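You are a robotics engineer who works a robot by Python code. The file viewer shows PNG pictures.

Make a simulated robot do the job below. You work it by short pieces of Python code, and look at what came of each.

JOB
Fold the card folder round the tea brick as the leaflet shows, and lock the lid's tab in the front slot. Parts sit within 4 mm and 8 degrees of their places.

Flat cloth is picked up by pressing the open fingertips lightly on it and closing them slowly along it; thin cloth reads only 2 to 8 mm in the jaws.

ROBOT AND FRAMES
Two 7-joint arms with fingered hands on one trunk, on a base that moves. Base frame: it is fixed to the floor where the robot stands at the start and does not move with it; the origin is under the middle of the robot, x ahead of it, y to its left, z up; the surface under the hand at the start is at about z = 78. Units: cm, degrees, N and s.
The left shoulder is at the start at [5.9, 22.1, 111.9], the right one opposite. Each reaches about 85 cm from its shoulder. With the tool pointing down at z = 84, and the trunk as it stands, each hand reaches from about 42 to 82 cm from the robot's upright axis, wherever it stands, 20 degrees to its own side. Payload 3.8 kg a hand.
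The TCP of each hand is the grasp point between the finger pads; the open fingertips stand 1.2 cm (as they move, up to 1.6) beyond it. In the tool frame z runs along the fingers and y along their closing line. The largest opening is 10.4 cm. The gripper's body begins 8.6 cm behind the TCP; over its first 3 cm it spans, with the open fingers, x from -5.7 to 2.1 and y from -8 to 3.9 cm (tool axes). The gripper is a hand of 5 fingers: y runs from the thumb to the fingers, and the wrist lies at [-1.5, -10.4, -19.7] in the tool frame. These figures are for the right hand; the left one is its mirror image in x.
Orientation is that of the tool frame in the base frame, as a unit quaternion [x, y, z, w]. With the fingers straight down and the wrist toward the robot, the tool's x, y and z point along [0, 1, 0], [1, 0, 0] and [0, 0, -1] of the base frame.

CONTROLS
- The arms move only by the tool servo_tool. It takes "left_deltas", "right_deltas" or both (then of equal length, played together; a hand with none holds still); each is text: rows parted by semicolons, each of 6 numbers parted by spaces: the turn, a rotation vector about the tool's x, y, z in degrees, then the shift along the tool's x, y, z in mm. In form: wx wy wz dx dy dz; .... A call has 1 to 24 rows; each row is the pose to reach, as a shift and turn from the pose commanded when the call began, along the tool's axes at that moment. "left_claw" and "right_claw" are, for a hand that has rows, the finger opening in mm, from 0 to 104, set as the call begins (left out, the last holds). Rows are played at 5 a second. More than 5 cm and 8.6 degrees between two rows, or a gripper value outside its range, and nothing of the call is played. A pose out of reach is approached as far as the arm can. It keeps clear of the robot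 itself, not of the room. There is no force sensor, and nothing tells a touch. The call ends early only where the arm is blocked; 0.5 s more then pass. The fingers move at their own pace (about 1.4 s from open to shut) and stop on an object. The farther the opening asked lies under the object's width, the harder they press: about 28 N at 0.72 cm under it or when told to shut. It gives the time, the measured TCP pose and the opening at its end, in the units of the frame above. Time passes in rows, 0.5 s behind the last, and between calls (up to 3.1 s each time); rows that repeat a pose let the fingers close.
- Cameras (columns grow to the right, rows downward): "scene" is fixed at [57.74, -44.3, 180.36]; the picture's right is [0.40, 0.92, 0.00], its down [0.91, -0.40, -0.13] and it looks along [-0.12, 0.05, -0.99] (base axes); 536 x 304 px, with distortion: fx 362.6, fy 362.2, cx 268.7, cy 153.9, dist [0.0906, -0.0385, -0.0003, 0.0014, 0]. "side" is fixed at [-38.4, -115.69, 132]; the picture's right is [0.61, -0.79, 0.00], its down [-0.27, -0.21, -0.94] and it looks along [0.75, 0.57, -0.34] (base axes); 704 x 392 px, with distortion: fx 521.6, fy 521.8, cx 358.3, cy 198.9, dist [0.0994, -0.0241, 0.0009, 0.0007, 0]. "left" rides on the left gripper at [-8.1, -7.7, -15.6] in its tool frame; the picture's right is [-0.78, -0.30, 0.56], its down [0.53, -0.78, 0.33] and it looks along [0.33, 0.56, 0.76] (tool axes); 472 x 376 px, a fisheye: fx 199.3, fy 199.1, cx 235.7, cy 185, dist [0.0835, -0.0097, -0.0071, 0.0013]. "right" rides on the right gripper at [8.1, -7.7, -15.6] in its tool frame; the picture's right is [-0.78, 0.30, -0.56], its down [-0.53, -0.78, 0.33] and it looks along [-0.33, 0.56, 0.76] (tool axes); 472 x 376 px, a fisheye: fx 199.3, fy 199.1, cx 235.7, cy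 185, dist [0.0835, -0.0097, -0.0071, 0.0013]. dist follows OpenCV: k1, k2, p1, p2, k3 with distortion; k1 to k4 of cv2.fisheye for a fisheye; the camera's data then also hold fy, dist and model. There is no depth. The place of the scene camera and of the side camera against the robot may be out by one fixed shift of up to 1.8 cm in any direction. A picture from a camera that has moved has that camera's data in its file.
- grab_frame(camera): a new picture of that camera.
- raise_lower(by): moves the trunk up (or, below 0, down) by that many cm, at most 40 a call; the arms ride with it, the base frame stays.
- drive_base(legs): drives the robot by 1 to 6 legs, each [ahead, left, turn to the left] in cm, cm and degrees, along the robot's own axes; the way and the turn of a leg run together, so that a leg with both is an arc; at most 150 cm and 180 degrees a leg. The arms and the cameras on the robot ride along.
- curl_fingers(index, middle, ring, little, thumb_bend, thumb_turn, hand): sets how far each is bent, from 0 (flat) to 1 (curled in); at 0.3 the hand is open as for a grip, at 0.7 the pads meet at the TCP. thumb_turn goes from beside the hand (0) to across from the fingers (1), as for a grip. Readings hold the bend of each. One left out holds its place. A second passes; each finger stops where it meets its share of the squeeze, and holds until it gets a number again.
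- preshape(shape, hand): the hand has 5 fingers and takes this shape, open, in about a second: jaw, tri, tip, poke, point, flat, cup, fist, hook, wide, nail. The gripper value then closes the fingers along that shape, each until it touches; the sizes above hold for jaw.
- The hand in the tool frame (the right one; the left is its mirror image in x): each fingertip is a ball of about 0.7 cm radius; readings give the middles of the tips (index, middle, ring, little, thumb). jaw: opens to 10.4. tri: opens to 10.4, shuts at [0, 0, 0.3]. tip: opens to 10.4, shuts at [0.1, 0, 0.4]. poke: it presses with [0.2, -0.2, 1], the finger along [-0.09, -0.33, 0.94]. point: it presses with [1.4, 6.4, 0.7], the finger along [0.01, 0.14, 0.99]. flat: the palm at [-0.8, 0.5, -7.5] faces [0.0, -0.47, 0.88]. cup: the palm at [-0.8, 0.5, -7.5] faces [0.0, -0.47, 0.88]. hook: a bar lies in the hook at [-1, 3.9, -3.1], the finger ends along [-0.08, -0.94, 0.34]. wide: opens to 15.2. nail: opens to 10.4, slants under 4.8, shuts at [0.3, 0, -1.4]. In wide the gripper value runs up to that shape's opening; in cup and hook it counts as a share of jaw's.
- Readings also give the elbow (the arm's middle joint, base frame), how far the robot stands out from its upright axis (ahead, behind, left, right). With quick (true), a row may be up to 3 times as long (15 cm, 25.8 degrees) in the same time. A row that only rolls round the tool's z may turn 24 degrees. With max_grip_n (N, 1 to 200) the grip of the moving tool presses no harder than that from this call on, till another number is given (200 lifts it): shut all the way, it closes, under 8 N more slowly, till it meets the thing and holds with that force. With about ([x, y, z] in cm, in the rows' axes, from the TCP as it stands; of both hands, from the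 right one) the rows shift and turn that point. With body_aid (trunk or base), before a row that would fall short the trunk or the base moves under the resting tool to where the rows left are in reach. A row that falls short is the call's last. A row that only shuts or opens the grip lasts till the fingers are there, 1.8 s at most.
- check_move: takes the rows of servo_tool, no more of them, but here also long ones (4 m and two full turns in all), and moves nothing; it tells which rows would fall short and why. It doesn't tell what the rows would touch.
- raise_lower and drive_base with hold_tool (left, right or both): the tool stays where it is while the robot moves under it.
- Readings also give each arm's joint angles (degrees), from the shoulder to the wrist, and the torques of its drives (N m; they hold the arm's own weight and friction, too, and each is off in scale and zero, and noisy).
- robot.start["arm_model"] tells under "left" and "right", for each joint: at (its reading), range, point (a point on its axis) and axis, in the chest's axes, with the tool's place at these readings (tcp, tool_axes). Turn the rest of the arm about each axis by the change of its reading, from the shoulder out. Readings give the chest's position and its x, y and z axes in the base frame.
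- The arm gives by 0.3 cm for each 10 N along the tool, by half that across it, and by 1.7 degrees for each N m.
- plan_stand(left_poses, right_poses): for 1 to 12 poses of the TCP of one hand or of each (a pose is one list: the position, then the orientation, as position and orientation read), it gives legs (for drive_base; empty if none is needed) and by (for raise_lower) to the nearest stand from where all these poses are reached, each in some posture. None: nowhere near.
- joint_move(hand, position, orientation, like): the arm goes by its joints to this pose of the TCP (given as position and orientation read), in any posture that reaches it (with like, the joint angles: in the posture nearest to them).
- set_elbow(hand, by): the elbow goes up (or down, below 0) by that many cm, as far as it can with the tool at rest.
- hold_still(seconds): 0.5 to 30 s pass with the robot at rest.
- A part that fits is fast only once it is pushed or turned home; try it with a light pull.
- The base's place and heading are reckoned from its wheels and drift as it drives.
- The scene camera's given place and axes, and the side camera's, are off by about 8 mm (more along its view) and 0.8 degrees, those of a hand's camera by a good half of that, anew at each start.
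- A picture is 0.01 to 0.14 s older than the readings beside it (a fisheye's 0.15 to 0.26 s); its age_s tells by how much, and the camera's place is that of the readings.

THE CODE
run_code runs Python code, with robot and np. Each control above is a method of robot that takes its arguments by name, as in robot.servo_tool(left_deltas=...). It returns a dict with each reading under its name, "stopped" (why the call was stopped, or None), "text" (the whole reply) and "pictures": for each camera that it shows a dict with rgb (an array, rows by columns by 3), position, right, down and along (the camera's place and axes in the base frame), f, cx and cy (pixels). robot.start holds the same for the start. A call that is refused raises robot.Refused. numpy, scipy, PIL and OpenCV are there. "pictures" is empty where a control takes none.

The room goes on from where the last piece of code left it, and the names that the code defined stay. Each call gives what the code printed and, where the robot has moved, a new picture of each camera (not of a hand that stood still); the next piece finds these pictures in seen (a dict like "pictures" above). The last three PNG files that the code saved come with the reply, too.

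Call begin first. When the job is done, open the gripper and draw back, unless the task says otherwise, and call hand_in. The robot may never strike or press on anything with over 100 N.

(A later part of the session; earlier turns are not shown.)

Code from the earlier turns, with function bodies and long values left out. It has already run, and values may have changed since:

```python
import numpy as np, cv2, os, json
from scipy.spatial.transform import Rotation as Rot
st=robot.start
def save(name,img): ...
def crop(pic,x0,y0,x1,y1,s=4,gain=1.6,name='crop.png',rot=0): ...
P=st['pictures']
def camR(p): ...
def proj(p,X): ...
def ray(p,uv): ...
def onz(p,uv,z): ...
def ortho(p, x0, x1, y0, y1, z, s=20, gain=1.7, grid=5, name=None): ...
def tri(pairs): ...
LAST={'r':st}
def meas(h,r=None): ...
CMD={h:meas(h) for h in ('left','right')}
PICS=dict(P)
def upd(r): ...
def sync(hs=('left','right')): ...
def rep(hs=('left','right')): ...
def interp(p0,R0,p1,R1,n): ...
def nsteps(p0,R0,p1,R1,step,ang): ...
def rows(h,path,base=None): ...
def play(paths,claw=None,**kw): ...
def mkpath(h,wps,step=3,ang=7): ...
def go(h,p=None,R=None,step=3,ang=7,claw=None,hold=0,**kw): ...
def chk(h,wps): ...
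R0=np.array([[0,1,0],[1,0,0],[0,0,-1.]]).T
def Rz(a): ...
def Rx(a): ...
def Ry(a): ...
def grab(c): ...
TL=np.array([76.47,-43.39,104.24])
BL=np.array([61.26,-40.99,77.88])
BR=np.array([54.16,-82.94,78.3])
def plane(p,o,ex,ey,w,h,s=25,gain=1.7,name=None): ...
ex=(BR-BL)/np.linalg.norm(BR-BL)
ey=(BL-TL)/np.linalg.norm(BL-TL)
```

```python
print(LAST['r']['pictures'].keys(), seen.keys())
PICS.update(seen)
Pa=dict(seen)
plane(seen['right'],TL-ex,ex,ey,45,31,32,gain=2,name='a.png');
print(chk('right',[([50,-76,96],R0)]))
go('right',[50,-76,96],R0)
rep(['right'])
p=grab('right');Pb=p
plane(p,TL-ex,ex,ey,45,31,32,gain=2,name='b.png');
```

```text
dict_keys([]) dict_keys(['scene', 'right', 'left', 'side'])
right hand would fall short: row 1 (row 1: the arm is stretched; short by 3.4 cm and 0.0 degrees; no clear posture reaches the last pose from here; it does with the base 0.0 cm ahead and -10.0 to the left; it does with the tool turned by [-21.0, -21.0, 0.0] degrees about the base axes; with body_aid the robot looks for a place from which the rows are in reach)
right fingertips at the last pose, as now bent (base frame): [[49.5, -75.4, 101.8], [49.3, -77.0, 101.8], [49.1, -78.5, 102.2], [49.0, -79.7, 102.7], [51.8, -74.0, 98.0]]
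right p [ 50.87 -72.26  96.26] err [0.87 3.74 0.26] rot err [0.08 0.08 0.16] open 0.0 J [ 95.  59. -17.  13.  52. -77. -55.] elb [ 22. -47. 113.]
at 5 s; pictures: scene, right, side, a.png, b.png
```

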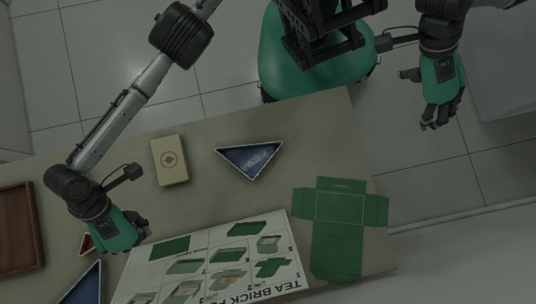

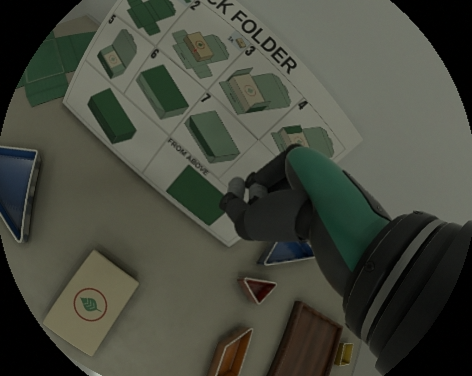

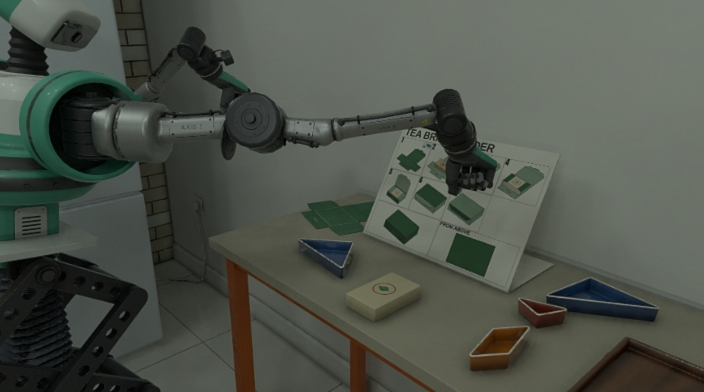

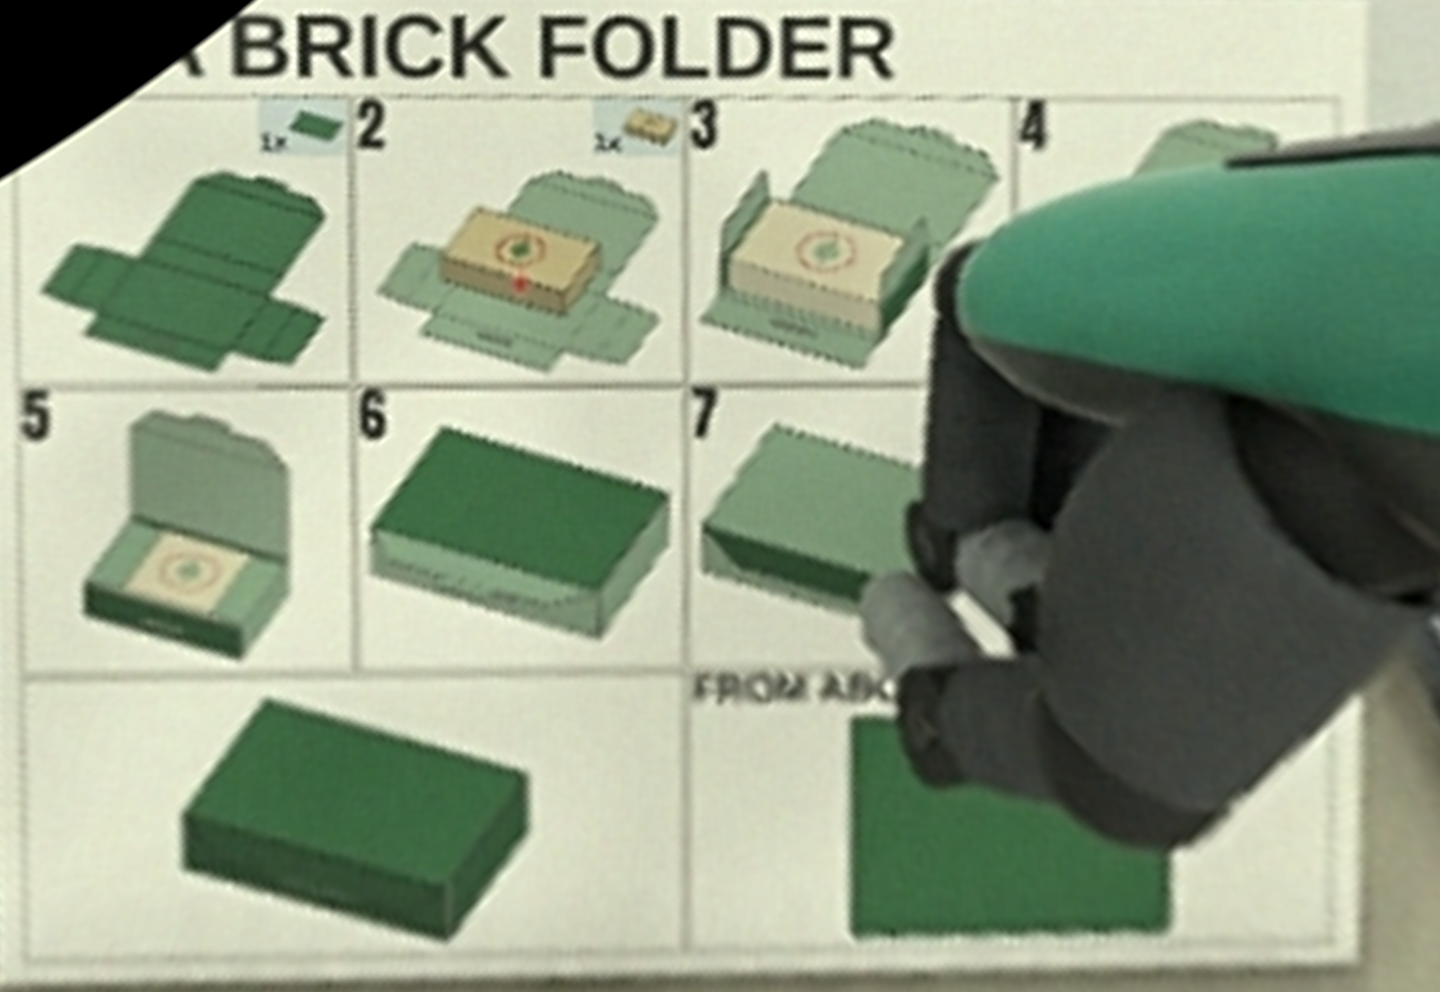

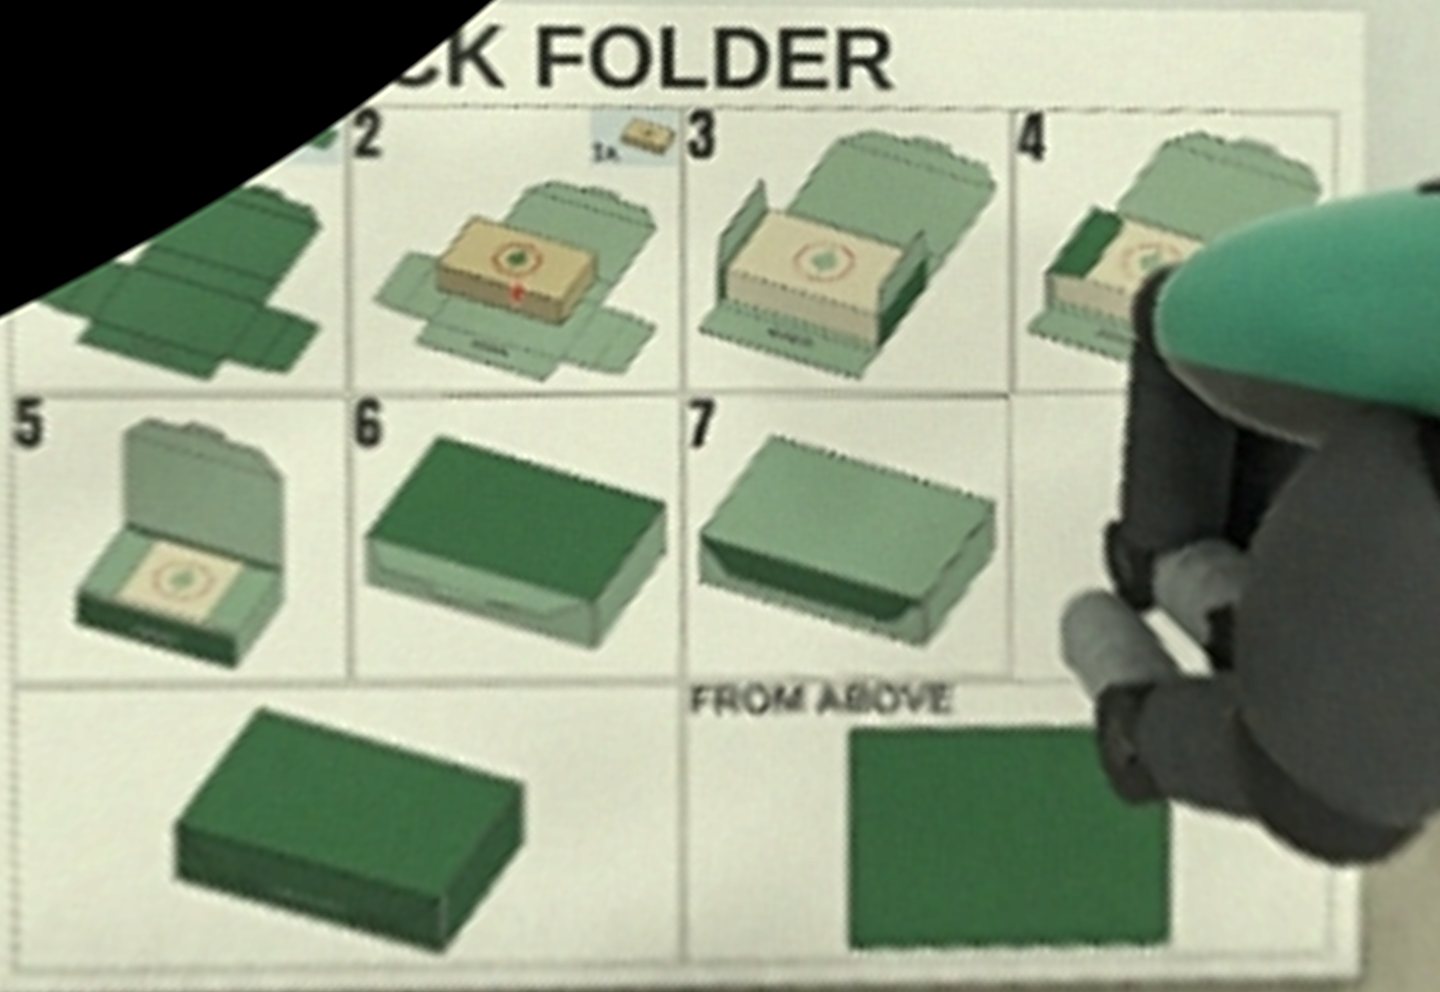

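```python
print(LAST['r']['text'][:400]); print(LAST['r']['stopped'])
print([l for l in LAST['r']['text'].split('\n') if ':' not in l or 'short' in l])
p=Pb
plane(p,TL-ex+ex*10+ey*3,ex,ey,24,18,60,gain=2,name='a.png');
sync()
go('right',[44,-58,100],R0)
rep(['right'])
print(LAST['r'].keys())
print(chk('left',[([58,-15,95],Rz(-30)@R0)]))
print(chk('left',[([60,-12,90],Rz(-40)@R0)]))
```

```text
t: 5.5
left_position: [49.09, -7.95, 104.85]
left_orientation: [0.707, 0.707, 0.0, 0.0]
left_opening: 10.37
left_shape: jaw
left_bend: [0.3, 0.3, 0.3, 0.3, 0.3, 0.97]
left_fingertips: [[-0.54, 5.85, 0.21], [1.09, 5.96, 0.4], [2.77, 5.99, 0.02], [4.33, 5.62, -1.95], [-0.01, -5.92, 0.18]]
left_joint angles: [86.9, 2.8, -56.8, 97.9, 38.1, -115.0, 67.1]
left_joint torques: [17.59, -2.65, 5.18, 2.03, -
None
['right hand out of reach, approached as far as the arm can: row 3 (row 3: the arm is stretched; short by 1.4 cm and 0.0 degrees)']
right p [ 43.82 -58.    99.87] err [-0.18  0.   -0.13] rot err [-0.08 -0.08 -0.32] open 0.0 J [ 10.  64.  40.  93.  69. -92. -13.] elb [  8. -49. 101.]
dict_keys(['stopped', 'text', 't', 'left_position', 'left_orientation', 'left_opening', 'left_shape', 'left_bend', 'left_fingertips', 'left_joint angles', 'left_joint torques', 'left_elbow', 'right_position', 'right_orientation', 'right_opening', 'right_shape', 'right_bend', 'right_fingertips', 'right_joint angles', 'right_joint torques', 'right_elbow', "right joints allow a turn about the tool's z of", 'trunk travel left (down, up)', 'robot x, y, heading', 'stands out', 'chest position', 'chest axes', 'pictures'])
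every row is in reach
left fingertips at the last pose, as now bent (base frame): [[62.7, -18.5, 94.8], [63.6, -17.0, 94.7], [64.5, -15.6, 95.1], [65.0, -14.2, 97.0], [52.8, -12.1, 94.9]]
every row is in reach
left fingertips at the last pose, as now bent (base frame): [[64.0, -16.2, 89.8], [65.2, -15.0, 89.7], [66.3, -13.8, 90.1], [67.1, -12.4, 92.0], [55.4, -8.3, 89.9]]
at 8 s; pictures: scene, right, side, a.png
```

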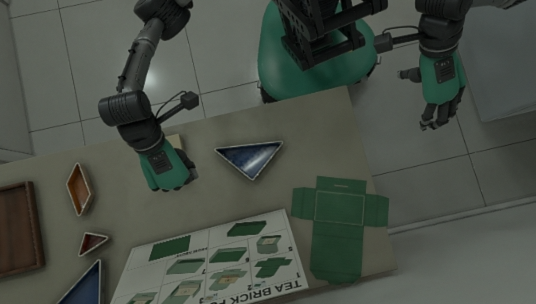

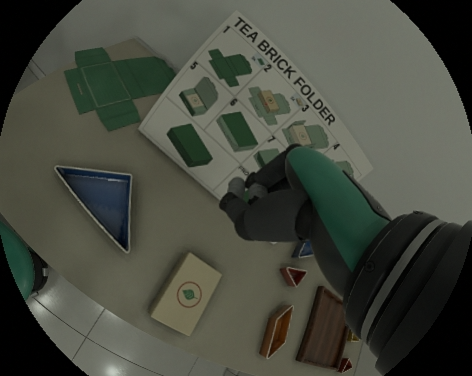

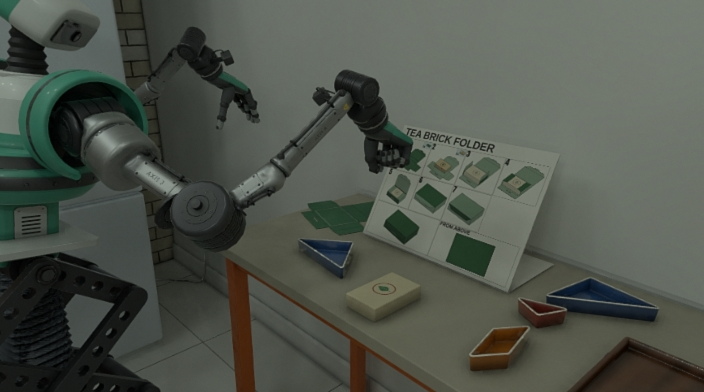

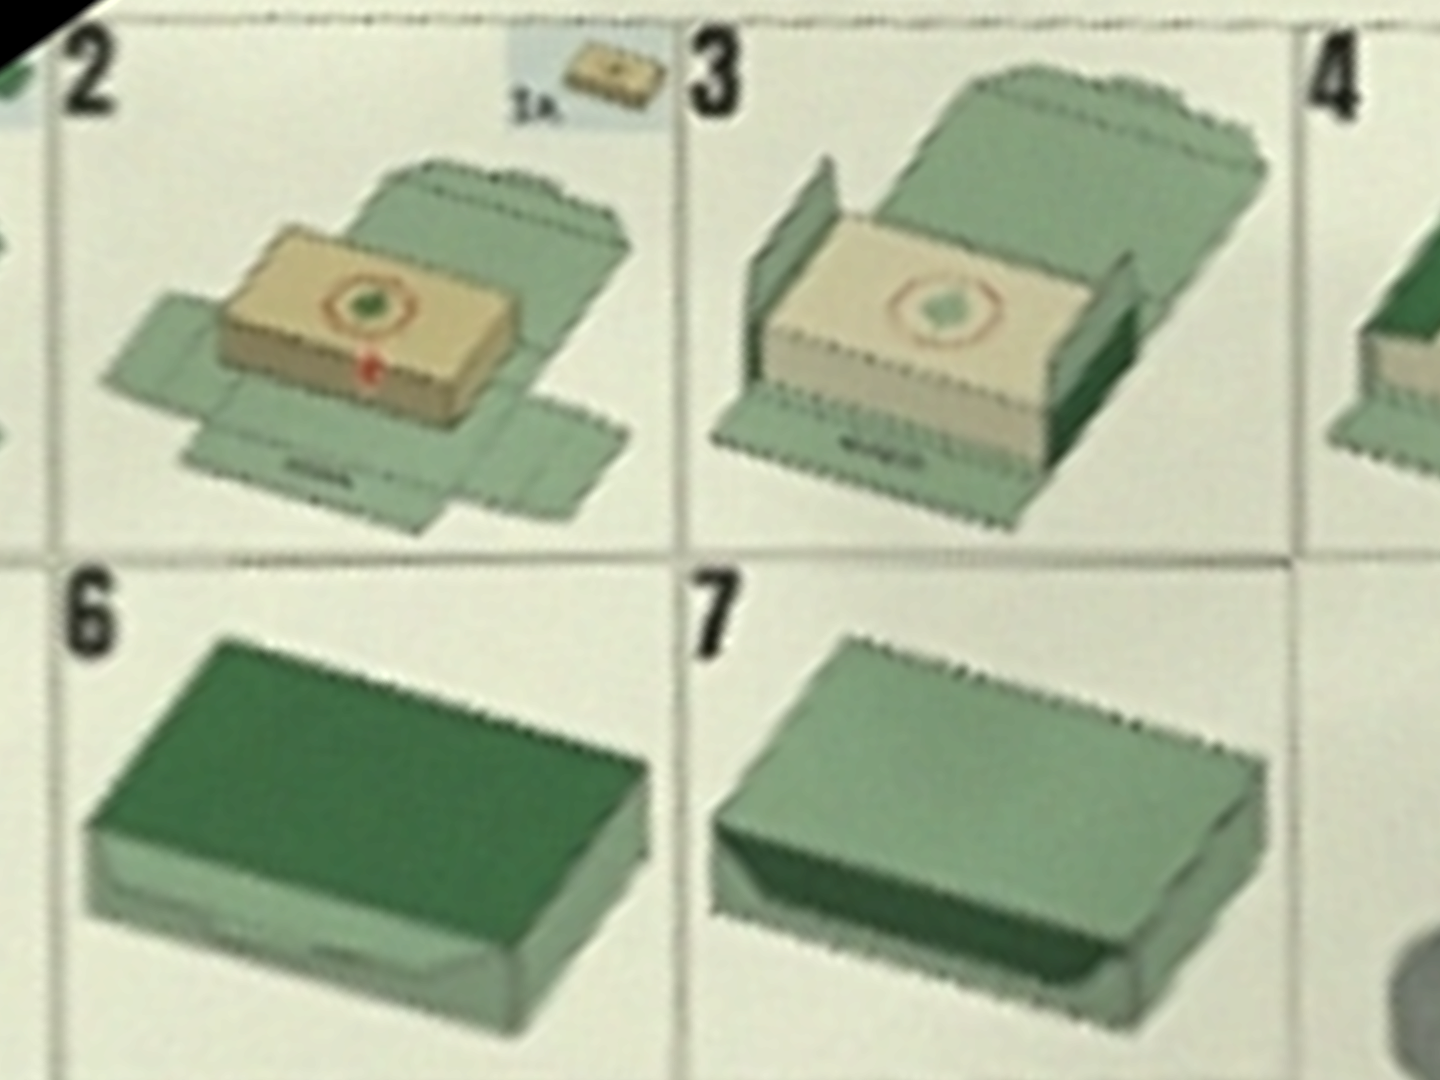

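```python
def play(paths,claw=None,**kw):
    n=max(len(v) for v in paths.values())
    paths={h:v+[v[-1]]*(n-len(v)) for h,v in paths.items()}
    for i in range(0,n,24):
        a={h+'_deltas':rows(h,v[i:i+24]) for h,v in paths.items()}
        if claw and i==0:
            for h,c in claw.items(): a[h+'_claw']=c
        r=upd(robot.servo_tool(**a,**kw))
        ex_=[l for l in r['text'].split('\n') if 'out of reach' in l or 'short' in l or 'blocked' in l]
        if r['stopped'] or ex_:
            print('STOPPED',r['stopped'],ex_); sync(list(paths)); return False
        for h,v in paths.items(): CMD[h]=v[i:i+24][-1]
    return True
sync()
upd(robot.preshape(shape='fist',hand='left'))
go('left',[60,-12,90],Rz(-30)@R0)
rep(['left'])
p=grab('left');Pc=p
ortho(p,50,90,-45,-10,78,30,gain=2,name='a.png');
```

```text
left p [ 60.   -12.28  90.06] err [ 0.   -0.28  0.06] rot err [0.3  0.17 0.  ] open 0.01 J [ 84.   5. -71.  72.  48. -70.  34.] elb [ 34.  22. 105.]
at 11 s; pictures: scene, left, side, a.png
```

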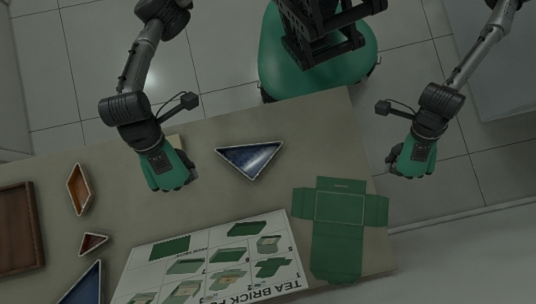

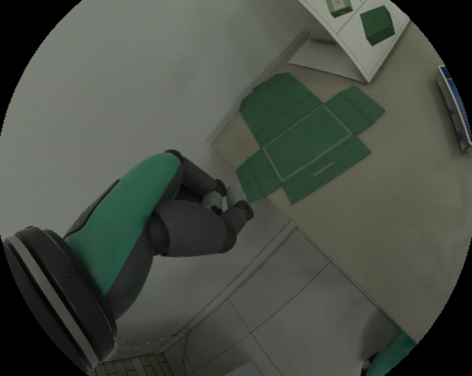

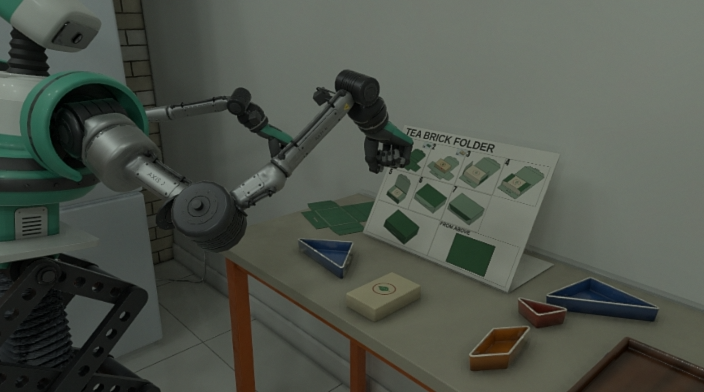

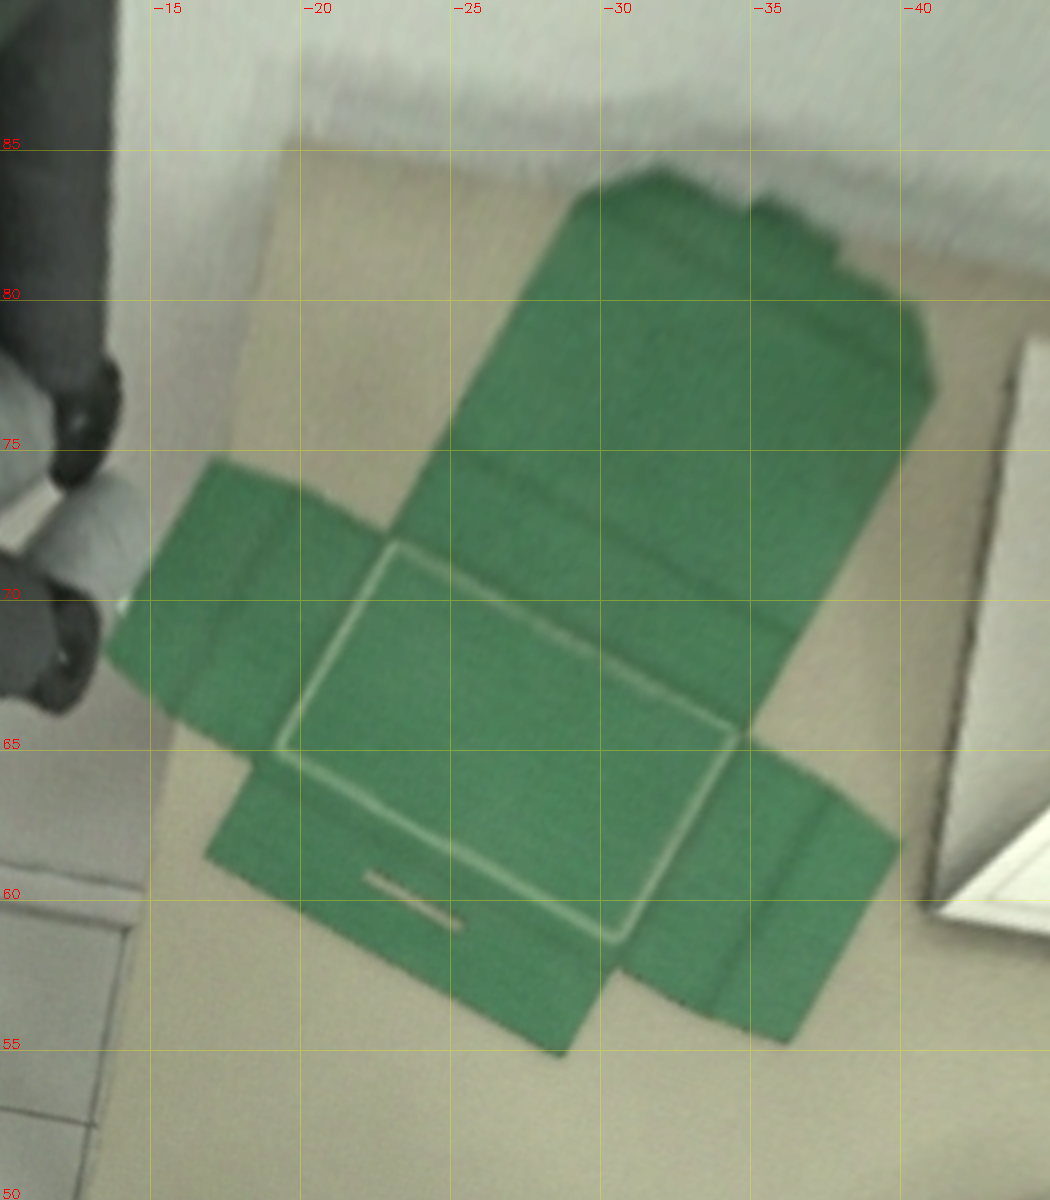

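```python
AM=st['arm_model']
def fk(h,q,r=None):
    r=r or LAST['r'];m=AM[h]
    Rm=np.eye(3);t=np.zeros(3);pts=[]
    for i in range(7):
        a=np.array(m['axis'][i]);a=a/np.linalg.norm(a);pt=np.array(m['point'][i])
        pts.append(Rm@pt+t)
        Ri=Rot.from_rotvec(a*np.radians(q[i]-m['at'][i])).as_matrix()
        t=t+Rm@(pt-Ri@pt);Rm=Rm@Ri
    C=np.array(r['chest axes']).T;c=np.array(r['chest position'])
    return C@(Rm@np.array(m['tcp'])+t)+c,C@Rm@np.array(m['tool_axes']).T,np.array(pts)@C.T+c
for h in ('left','right'):
    p,R,pts=fk(h,LAST['r'][h+'_joint angles']);print(p,meas(h)[0]);print(pts, meas(h)[1].T@(pts[5]-p),meas(h)[1].T@(pts[6]-p))
for h,pic in (('left',Pc),('right',seen['right'])):
    p,R=meas(h);print(R.T@(pic['position']-p), camR(pic)@R)
r=robot.plan_stand(left_poses=[[70,-10,82]+list(Rot.from_matrix(Rz(-40)@R0).as_quat())]);print(r['text'])
```

```text
[ 60.02 -12.11  90.2 ] [ 60.   -12.28  90.06]
[[  5.92  15.22 112.  ]
 [  5.92  22.12 112.  ]
 [ 14.31  22.86 109.56]
 [ 34.36  21.79 104.73]
 [ 41.64  13.73 105.69]
 [ 51.71  -5.71 109.96]
 [ 54.58  -7.34 105.56]] [  1.45 -10.5  -19.7 ] [  1.46  -7.17 -15.32]
[ 43.77 -57.92  99.96] [ 43.83 -58.    99.89]
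[[  5.92 -15.19 111.99]
 [  5.92 -22.1  112.  ]
 [  5.98 -29.96 108.14]
 [  8.36 -49.15 100.88]
 [ 16.46 -54.25 106.09]
 [ 33.36 -59.38 119.71]
 [ 36.67 -59.39 115.31]] [ -1.49 -10.43 -19.74] [ -1.49  -7.12 -15.34]
[ -8.02  -7.78 -15.46] [[-0.78 -0.3   0.56]
 [ 0.54 -0.78  0.33]
 [ 0.34  0.56  0.76]]
[  8.11  -7.78 -15.53] [[-0.77  0.3  -0.56]
 [-0.54 -0.78  0.33]
 [-0.33  0.56  0.76]]
legs: [[7.5, 0.0, 0.0]]
by: -20.0
at 11 s; pictures: scene, side
```

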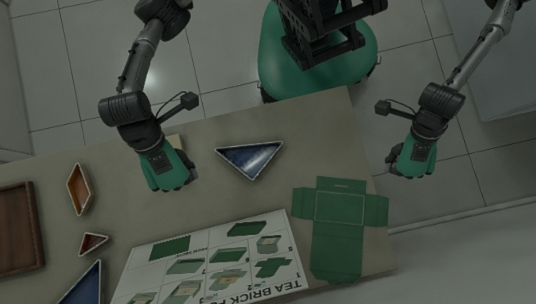

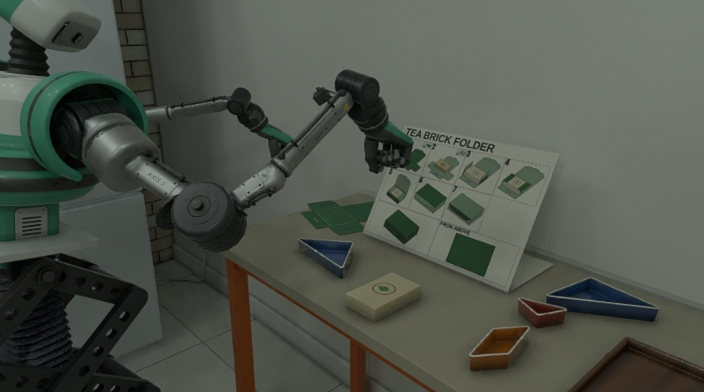

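```python
def tips(h,r=None):
    r=r or LAST['r'];p,R=meas(h,r);return np.array(r[h+'_fingertips'])@R.T+p
def claw(h,v,n=2,**kw):
    return play({h:[CMD[h]]*n},claw={h:v},**kw)
ims=[]
upd(robot.preshape(shape='nail',hand='left'))
for o in (80,48,30,10):
    claw('left',o,4)
    r=LAST['r'];print(o,r['left_opening'],r['left_bend'],r['left_fingertips'])
    p=grab('left');ims.append(crop(p,130,120,300,320,3,2.2,'t.png'))
row1=np.hstack(ims[1:]);ims=[]
for s in ('poke','point','flat'):
    upd(robot.preshape(shape=s,hand='left'))
    r=LAST['r'];print(s,r['left_opening'],r['left_bend'],r['left_fingertips'])
    p=grab('left');ims.append(crop(p,130,100,300,300,3,2.2,'t.png'))
os.remove('t.png')
save('a.png',np.vstack([row1,np.hstack(ims)]))
```

```text
80 8.03 [0.39, 0.93, 0.95, 0.96, 0.39, 0.99] [[-0.06, 4.65, 0.36], [0.95, -0.37, -4.83], [2.43, -0.71, -5.48], [3.72, -0.83, -6.19], [-0.05, -4.78, 0.27]]
48 4.83 [0.6, 0.93, 0.95, 0.96, 0.39, 1.0] [[-0.16, 3.15, -1.38], [0.85, -0.39, -4.71], [2.43, -0.71, -5.48], [3.63, -0.78, -6.18], [-0.15, -3.18, -1.41]]
30 3.07 [0.7, 0.93, 0.95, 0.96, 0.5, 1.0] [[-0.24, 2.16, -1.38], [0.85, -0.39, -4.71], [2.43, -0.71, -5.48], [3.63, -0.78, -6.18], [-0.19, -2.19, -1.51]]
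10 0.99 [0.74, 0.93, 0.95, 0.96, 0.5, 1.0] [[-0.42, 1.25, -1.39], [0.85, -0.39, -4.71], [2.43, -0.71, -5.48], [3.68, -0.76, -6.05], [-0.33, -1.32, -1.56]]
poke 0.0 [0.68, 0.91, 0.92, 0.92, 1.0, 0.9] [[-0.21, 0.44, 0.35], [0.91, -0.3, -4.52], [2.47, -0.68, -5.03], [3.75, -0.92, -5.49], [-1.28, 0.14, -3.84]]
point 0.0 [0.26, 0.97, 0.97, 0.96, 1.0, 0.59] [[-1.38, 6.15, 0.13], [0.92, -0.88, -5.25], [2.54, -0.97, -5.88], [3.75, -1.02, -6.13], [-1.88, 3.18, -2.57]]
flat 9.6 [0.03, 0.04, 0.08, 0.19, 0.33, 0.14] [[-1.08, 9.26, -2.12], [1.06, 10.21, -1.45], [3.23, 8.89, -1.45], [5.63, 6.38, -2.65], [-4.31, 5.61, -4.83]]
at 23 s; pictures: scene, left, side, a.png
```

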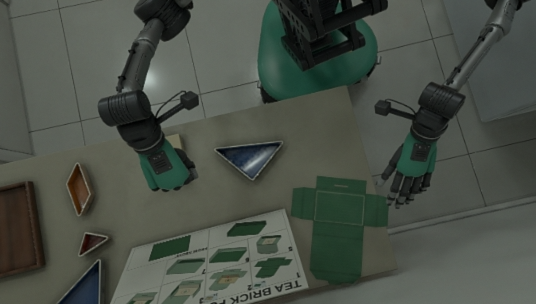

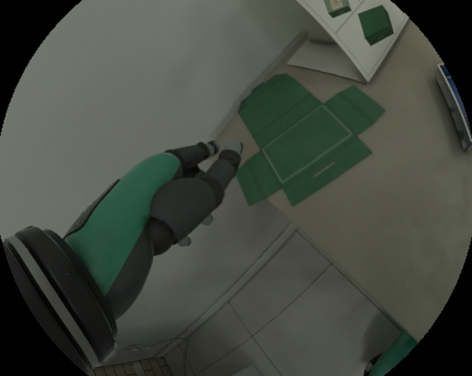

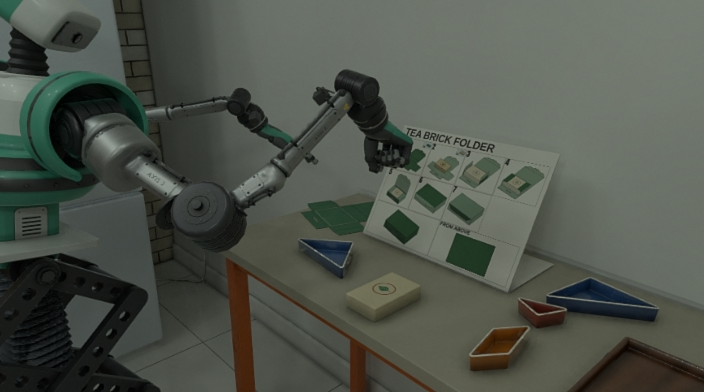

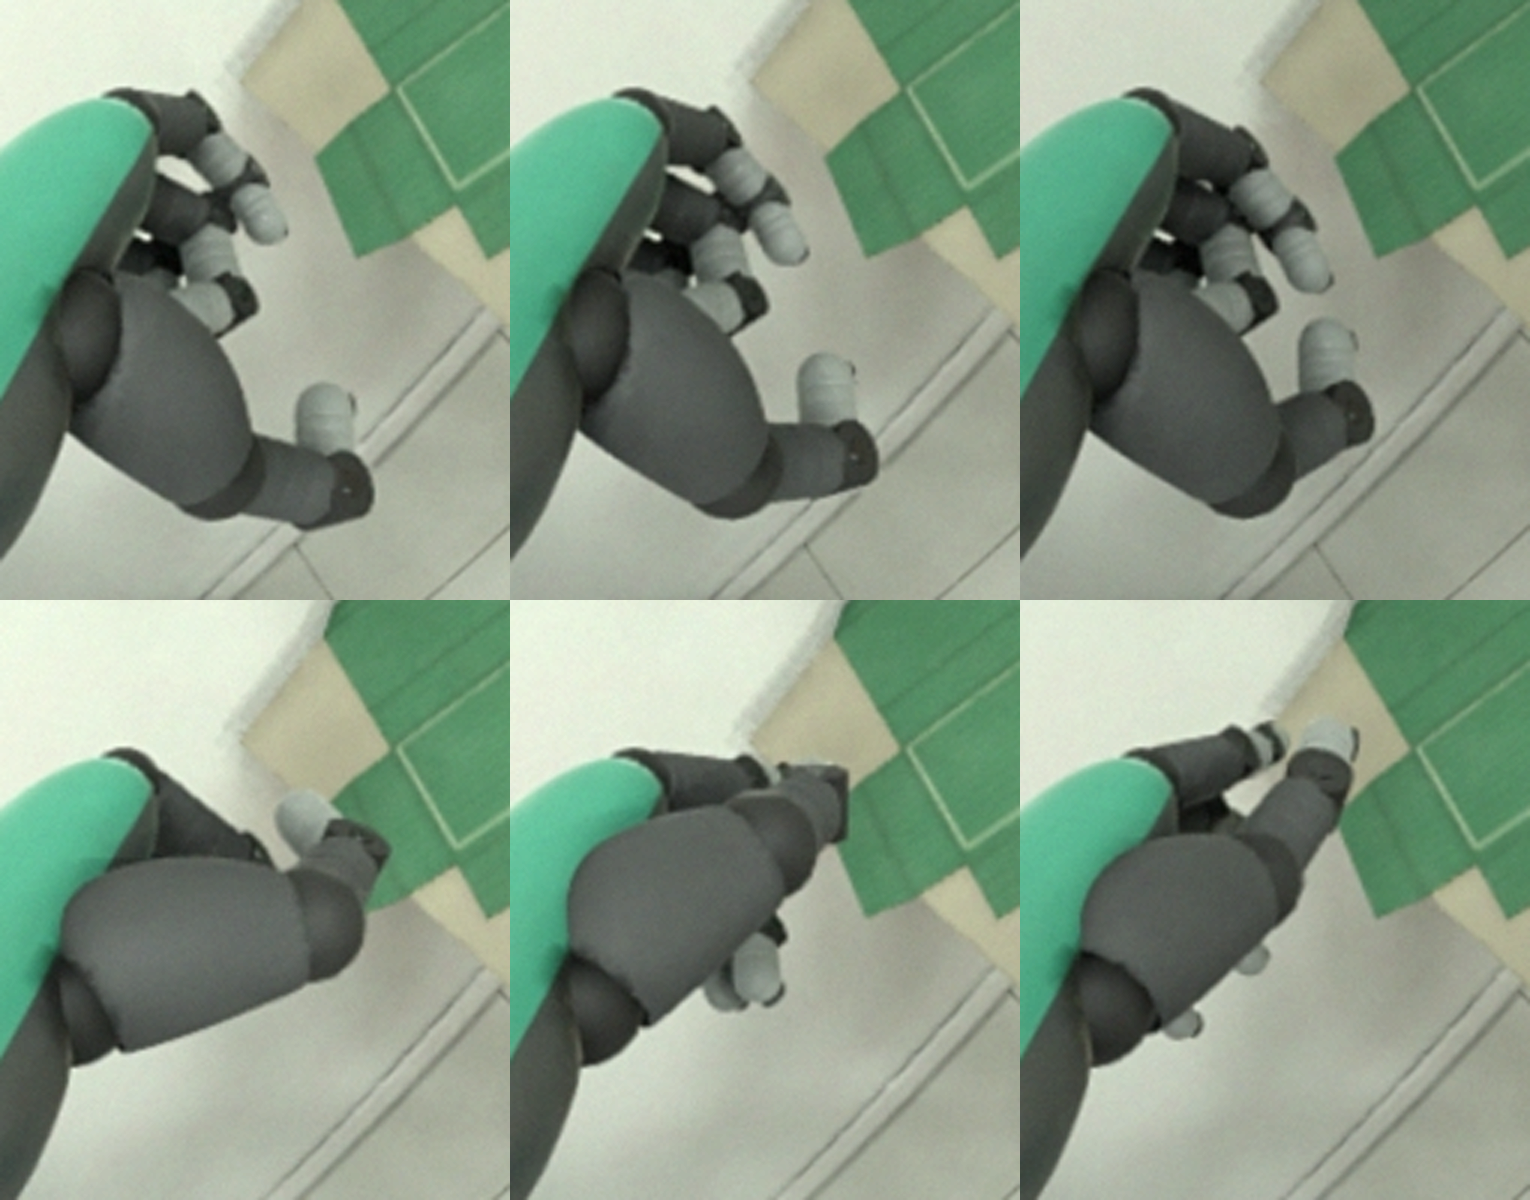

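```python
upd(robot.preshape(shape='fist',hand='left'))
pr=grab('right');ps=grab('scene');pd=grab('side')
a=ortho(pr,25,65,-75,-5,81,16,gain=2)
b=ortho(ps,25,65,-75,-5,81,16,gain=2)
save('a.png',np.vstack([a,b]))
a=ortho(P['right'],25,65,-75,-5,81,16,gain=2)
b=ortho(pd,25,65,-75,-5,81,16,gain=2)
save('b.png',np.vstack([a,b]))
```

```text
at 24 s; pictures: scene, left, side, a.png, b.png
```

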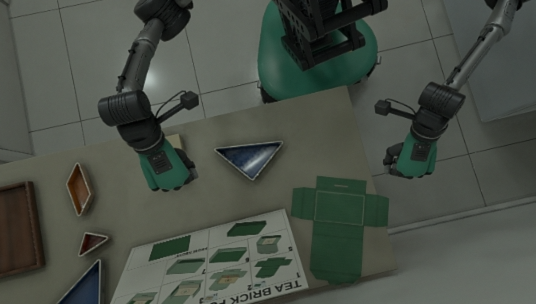

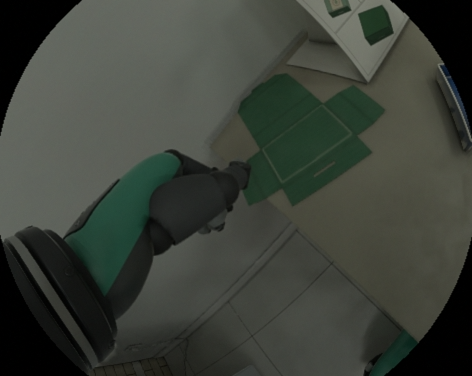

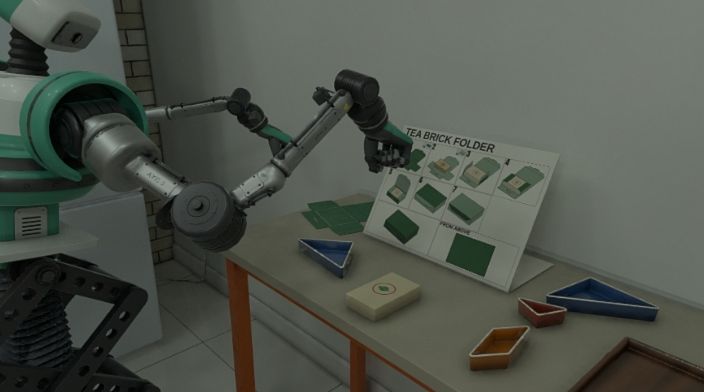

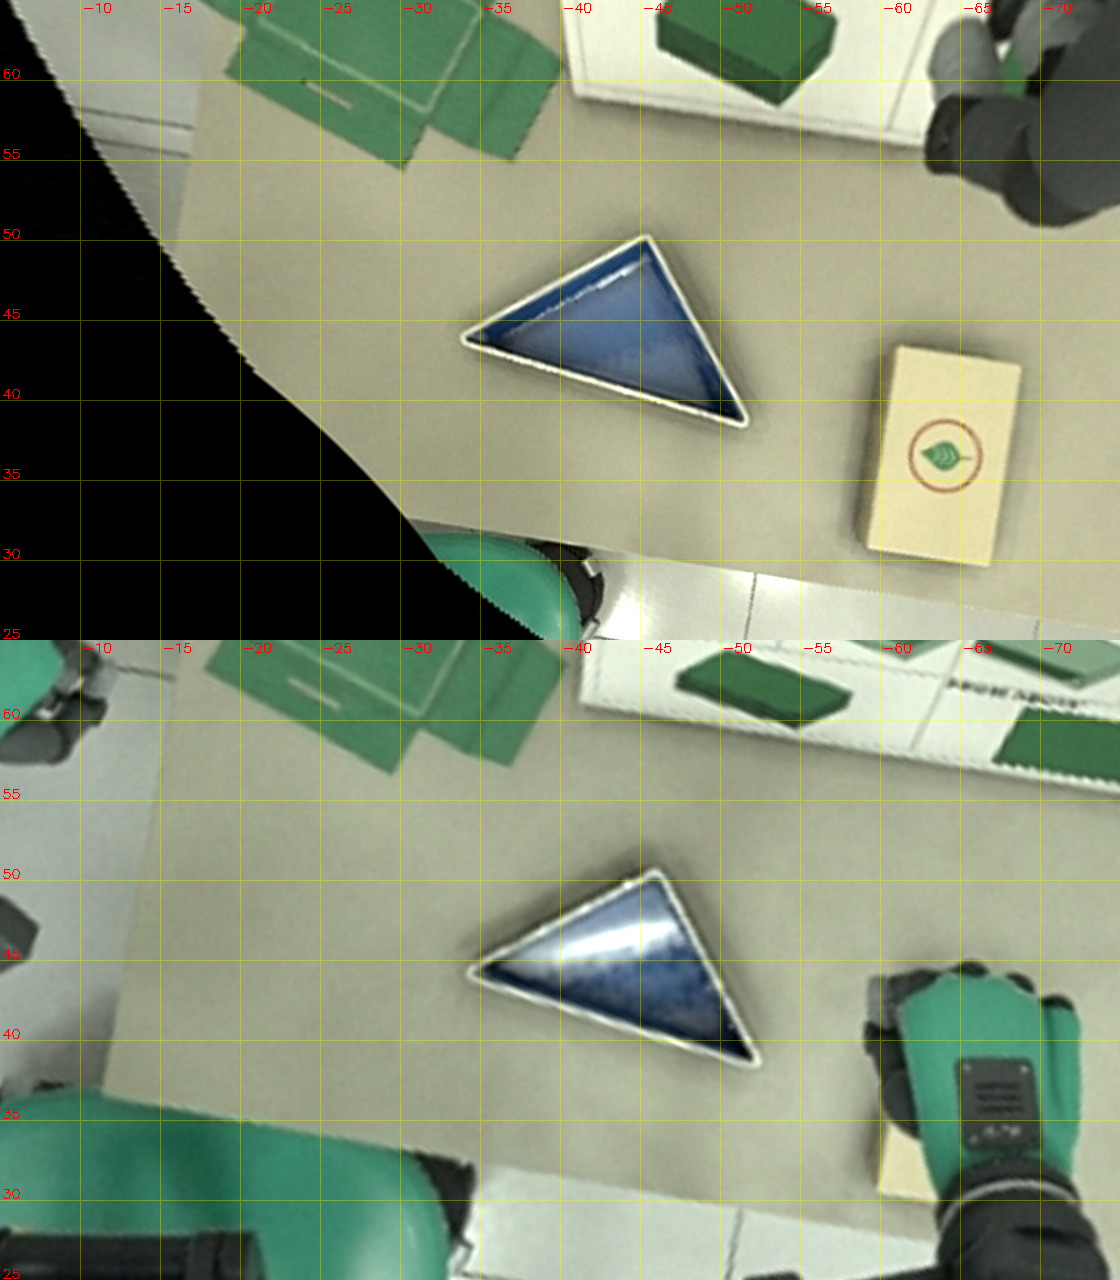

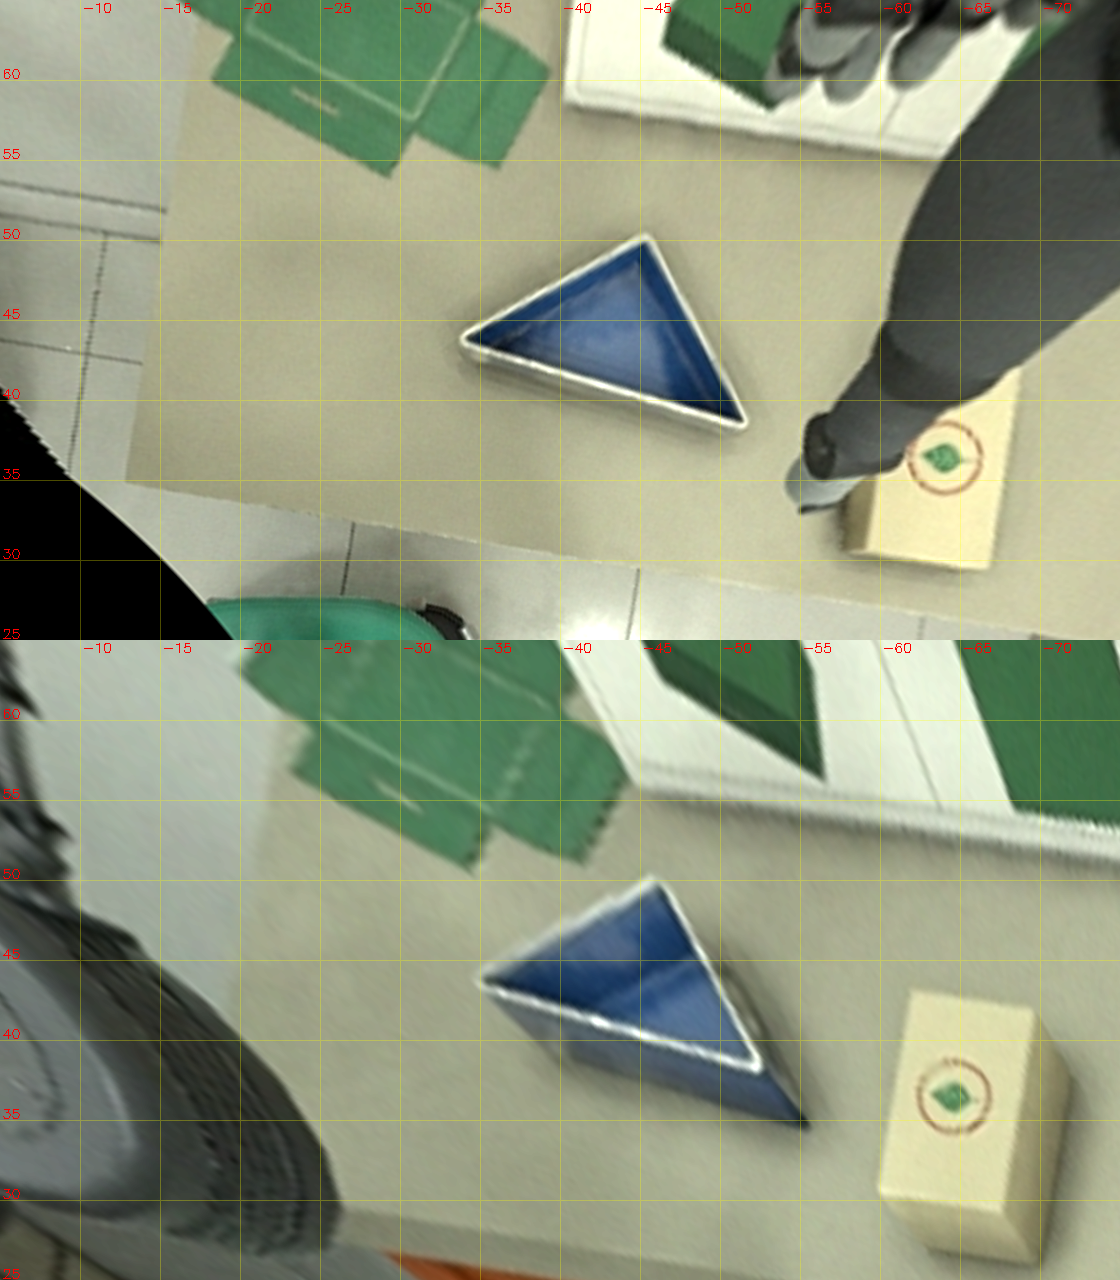

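```python
CAL=[('left',P['left'],meas('left',st)),('left',Pc,meas('left')),('right',P['right'],meas('right',st)),('right',pr,meas('right'))]
go('left',[52,2,98],Rz(-30)@R0)
upd(robot.preshape(shape='tip',hand='right'))
claw('right',56,3)
print(LAST['r']['right_fingertips'])
Rg=Rz(16)@R0
print(chk('right',[([48,-40,100],Rg),([62,-27,95],Rg),([66,-26.5,79],Rg),([58,-20,79],R0),([41,-19,79],R0)]))
play({'right':mkpath('right',[([48,-40,100],Rg),([60,-30,94],Rg)])})
rep()
p=grab('right');CAL.append(('right',p,meas('right')))
ortho(p,50,90,-45,-10,78,30,gain=2,name='a.png');
```

```text
[[0.03, 3.52, 0.4], [-0.88, -0.36, -4.65], [-2.5, -0.61, -5.58], [-3.57, -0.8, -6.23], [0.1, -3.57, 0.3]]
every row is in reach
right fingertips at the last pose, as now bent (base frame): [[44.4, -18.8, 78.9], [40.6, -19.7, 84.0], [40.3, -21.3, 84.9], [40.2, -22.4, 85.5], [37.3, -18.8, 79.0]]
left p [51.96  1.73 97.96] err [-0.04 -0.27 -0.04] rot err [ 0.21 -0.14  0.  ] open 0.0 J [ 84.  34. -62. 110.  59. -83.  38.] elb [ 31.  36. 106.]
right p [ 60.24 -29.74  93.98] err [ 0.24  0.26 -0.02] rot err [0.32 0.05 0.35] open 5.48 J [ 56.  49. -25.  95.  58. -81.   6.] elb [ 22. -43. 100.]
at 32 s; pictures: scene, right, left, side, a.png
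```

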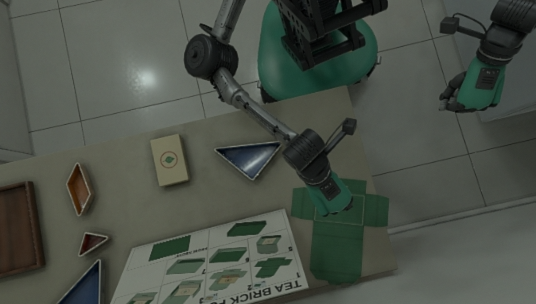

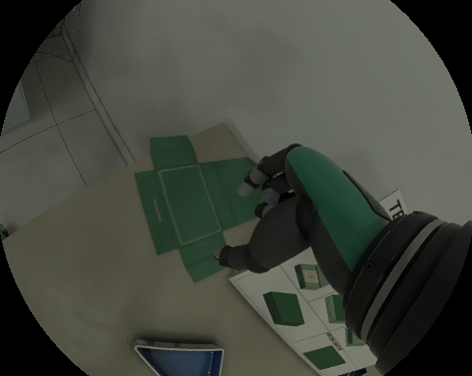

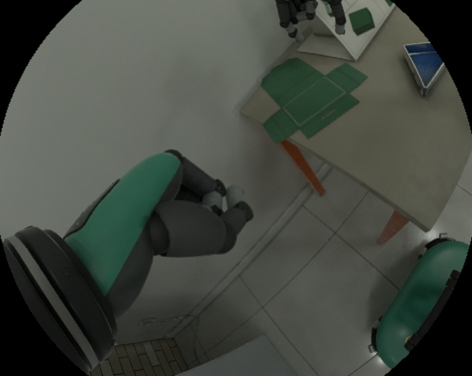

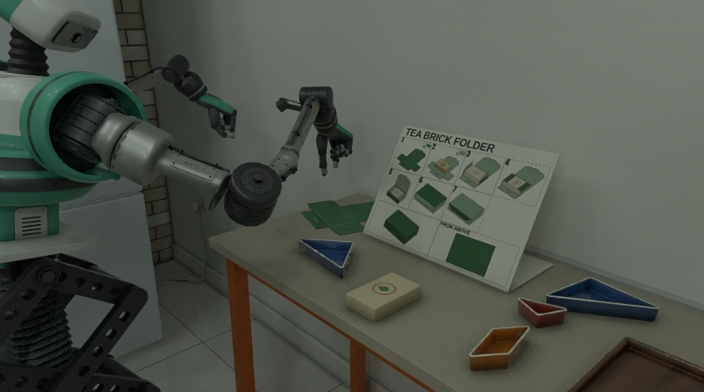

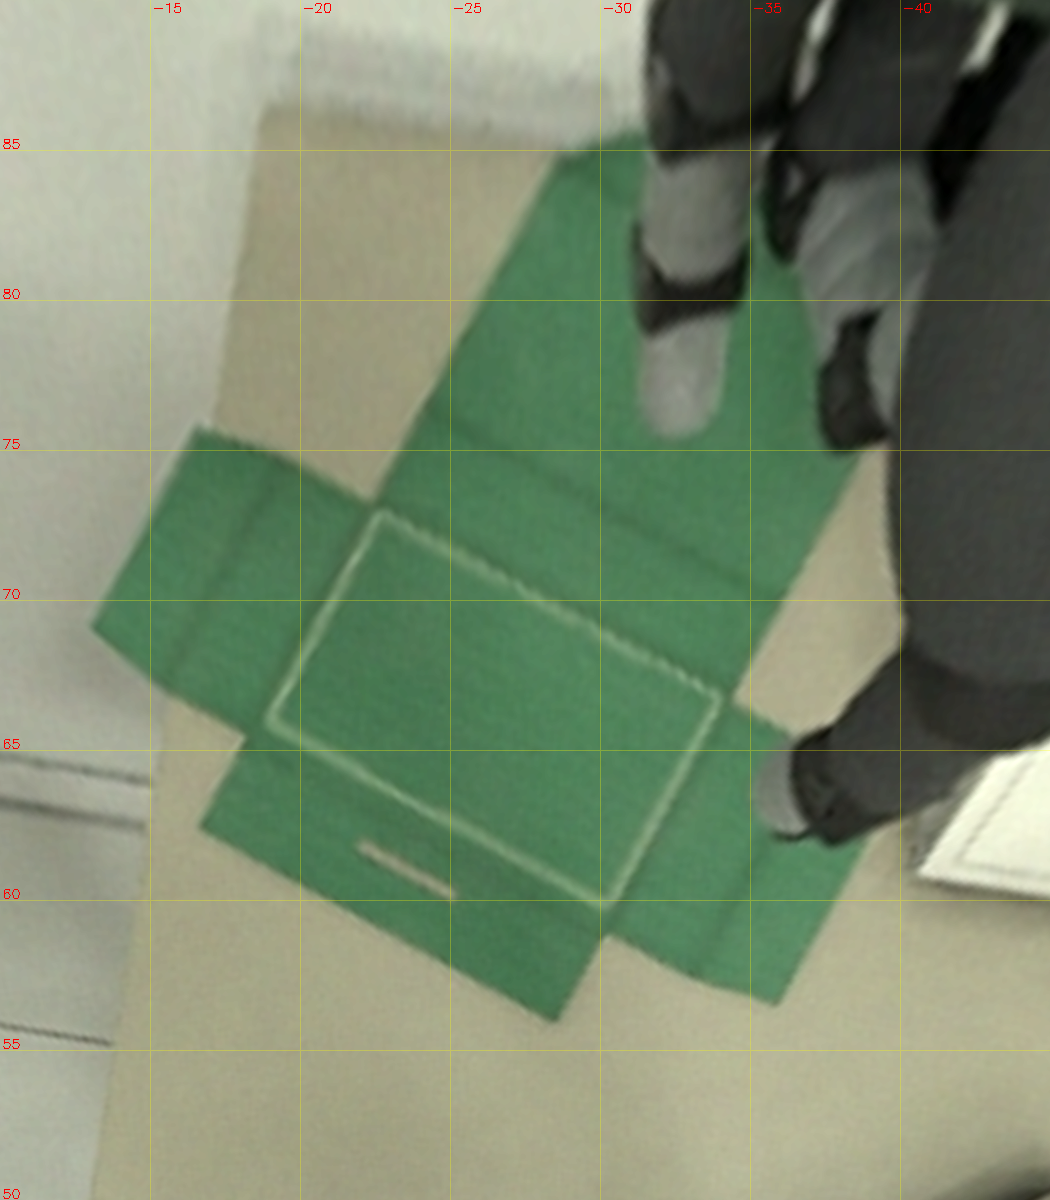

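```python
def true_up(h):
    p,R=CMD[h];sync([h]);go(h,p,R)
def snap(h):
    upd(robot.hold_still(seconds=0.5));p=grab(h);CAL.append((h,p,meas(h)));return p
wps=[([58,-28,90],Rz(-25)@R0),([62,-24,90],Rz(50)@R0),([64,-31,86],Rz(10)@R0)]
print(chk('right',wps))
ims=[]
for p_,R_ in wps:
    go('right',p_,R_);p=snap('right');rep(['right']);ims.append(ortho(p,50,90,-45,-10,78,14,gain=2))
p=snap('left')
save('a.png',np.hstack(ims))
```

```text
every row is in reach
right fingertips at the last pose, as now bent (base frame): [[67.4, -30.1, 85.8], [63.8, -31.7, 90.9], [63.7, -33.3, 91.8], [63.8, -34.4, 92.4], [60.4, -31.4, 85.9]]
right p [ 58.04 -27.78  90.21] err [0.04 0.22 0.21] rot err [0.25 0.03 0.25] open 5.48 J [ 51.  44. -31. 106.  29. -96.  54.] elb [ 22. -42.  97.]
right p [ 61.93 -23.65  90.14] err [-0.07  0.35  0.14] rot err [0.19 0.18 0.38] open 5.48 J [ 61.  39. -30.  79.  72. -81. -31.] elb [ 26. -39.  99.]
right p [ 64.01 -30.81  86.08] err [0.01 0.19 0.08] rot err [0.  0.  0.3] open 5.48 J [ 54.  44. -30.  85.  50. -70.   8.] elb [ 23. -41.  98.]
at 40 s; pictures: scene, right, side, a.png
```

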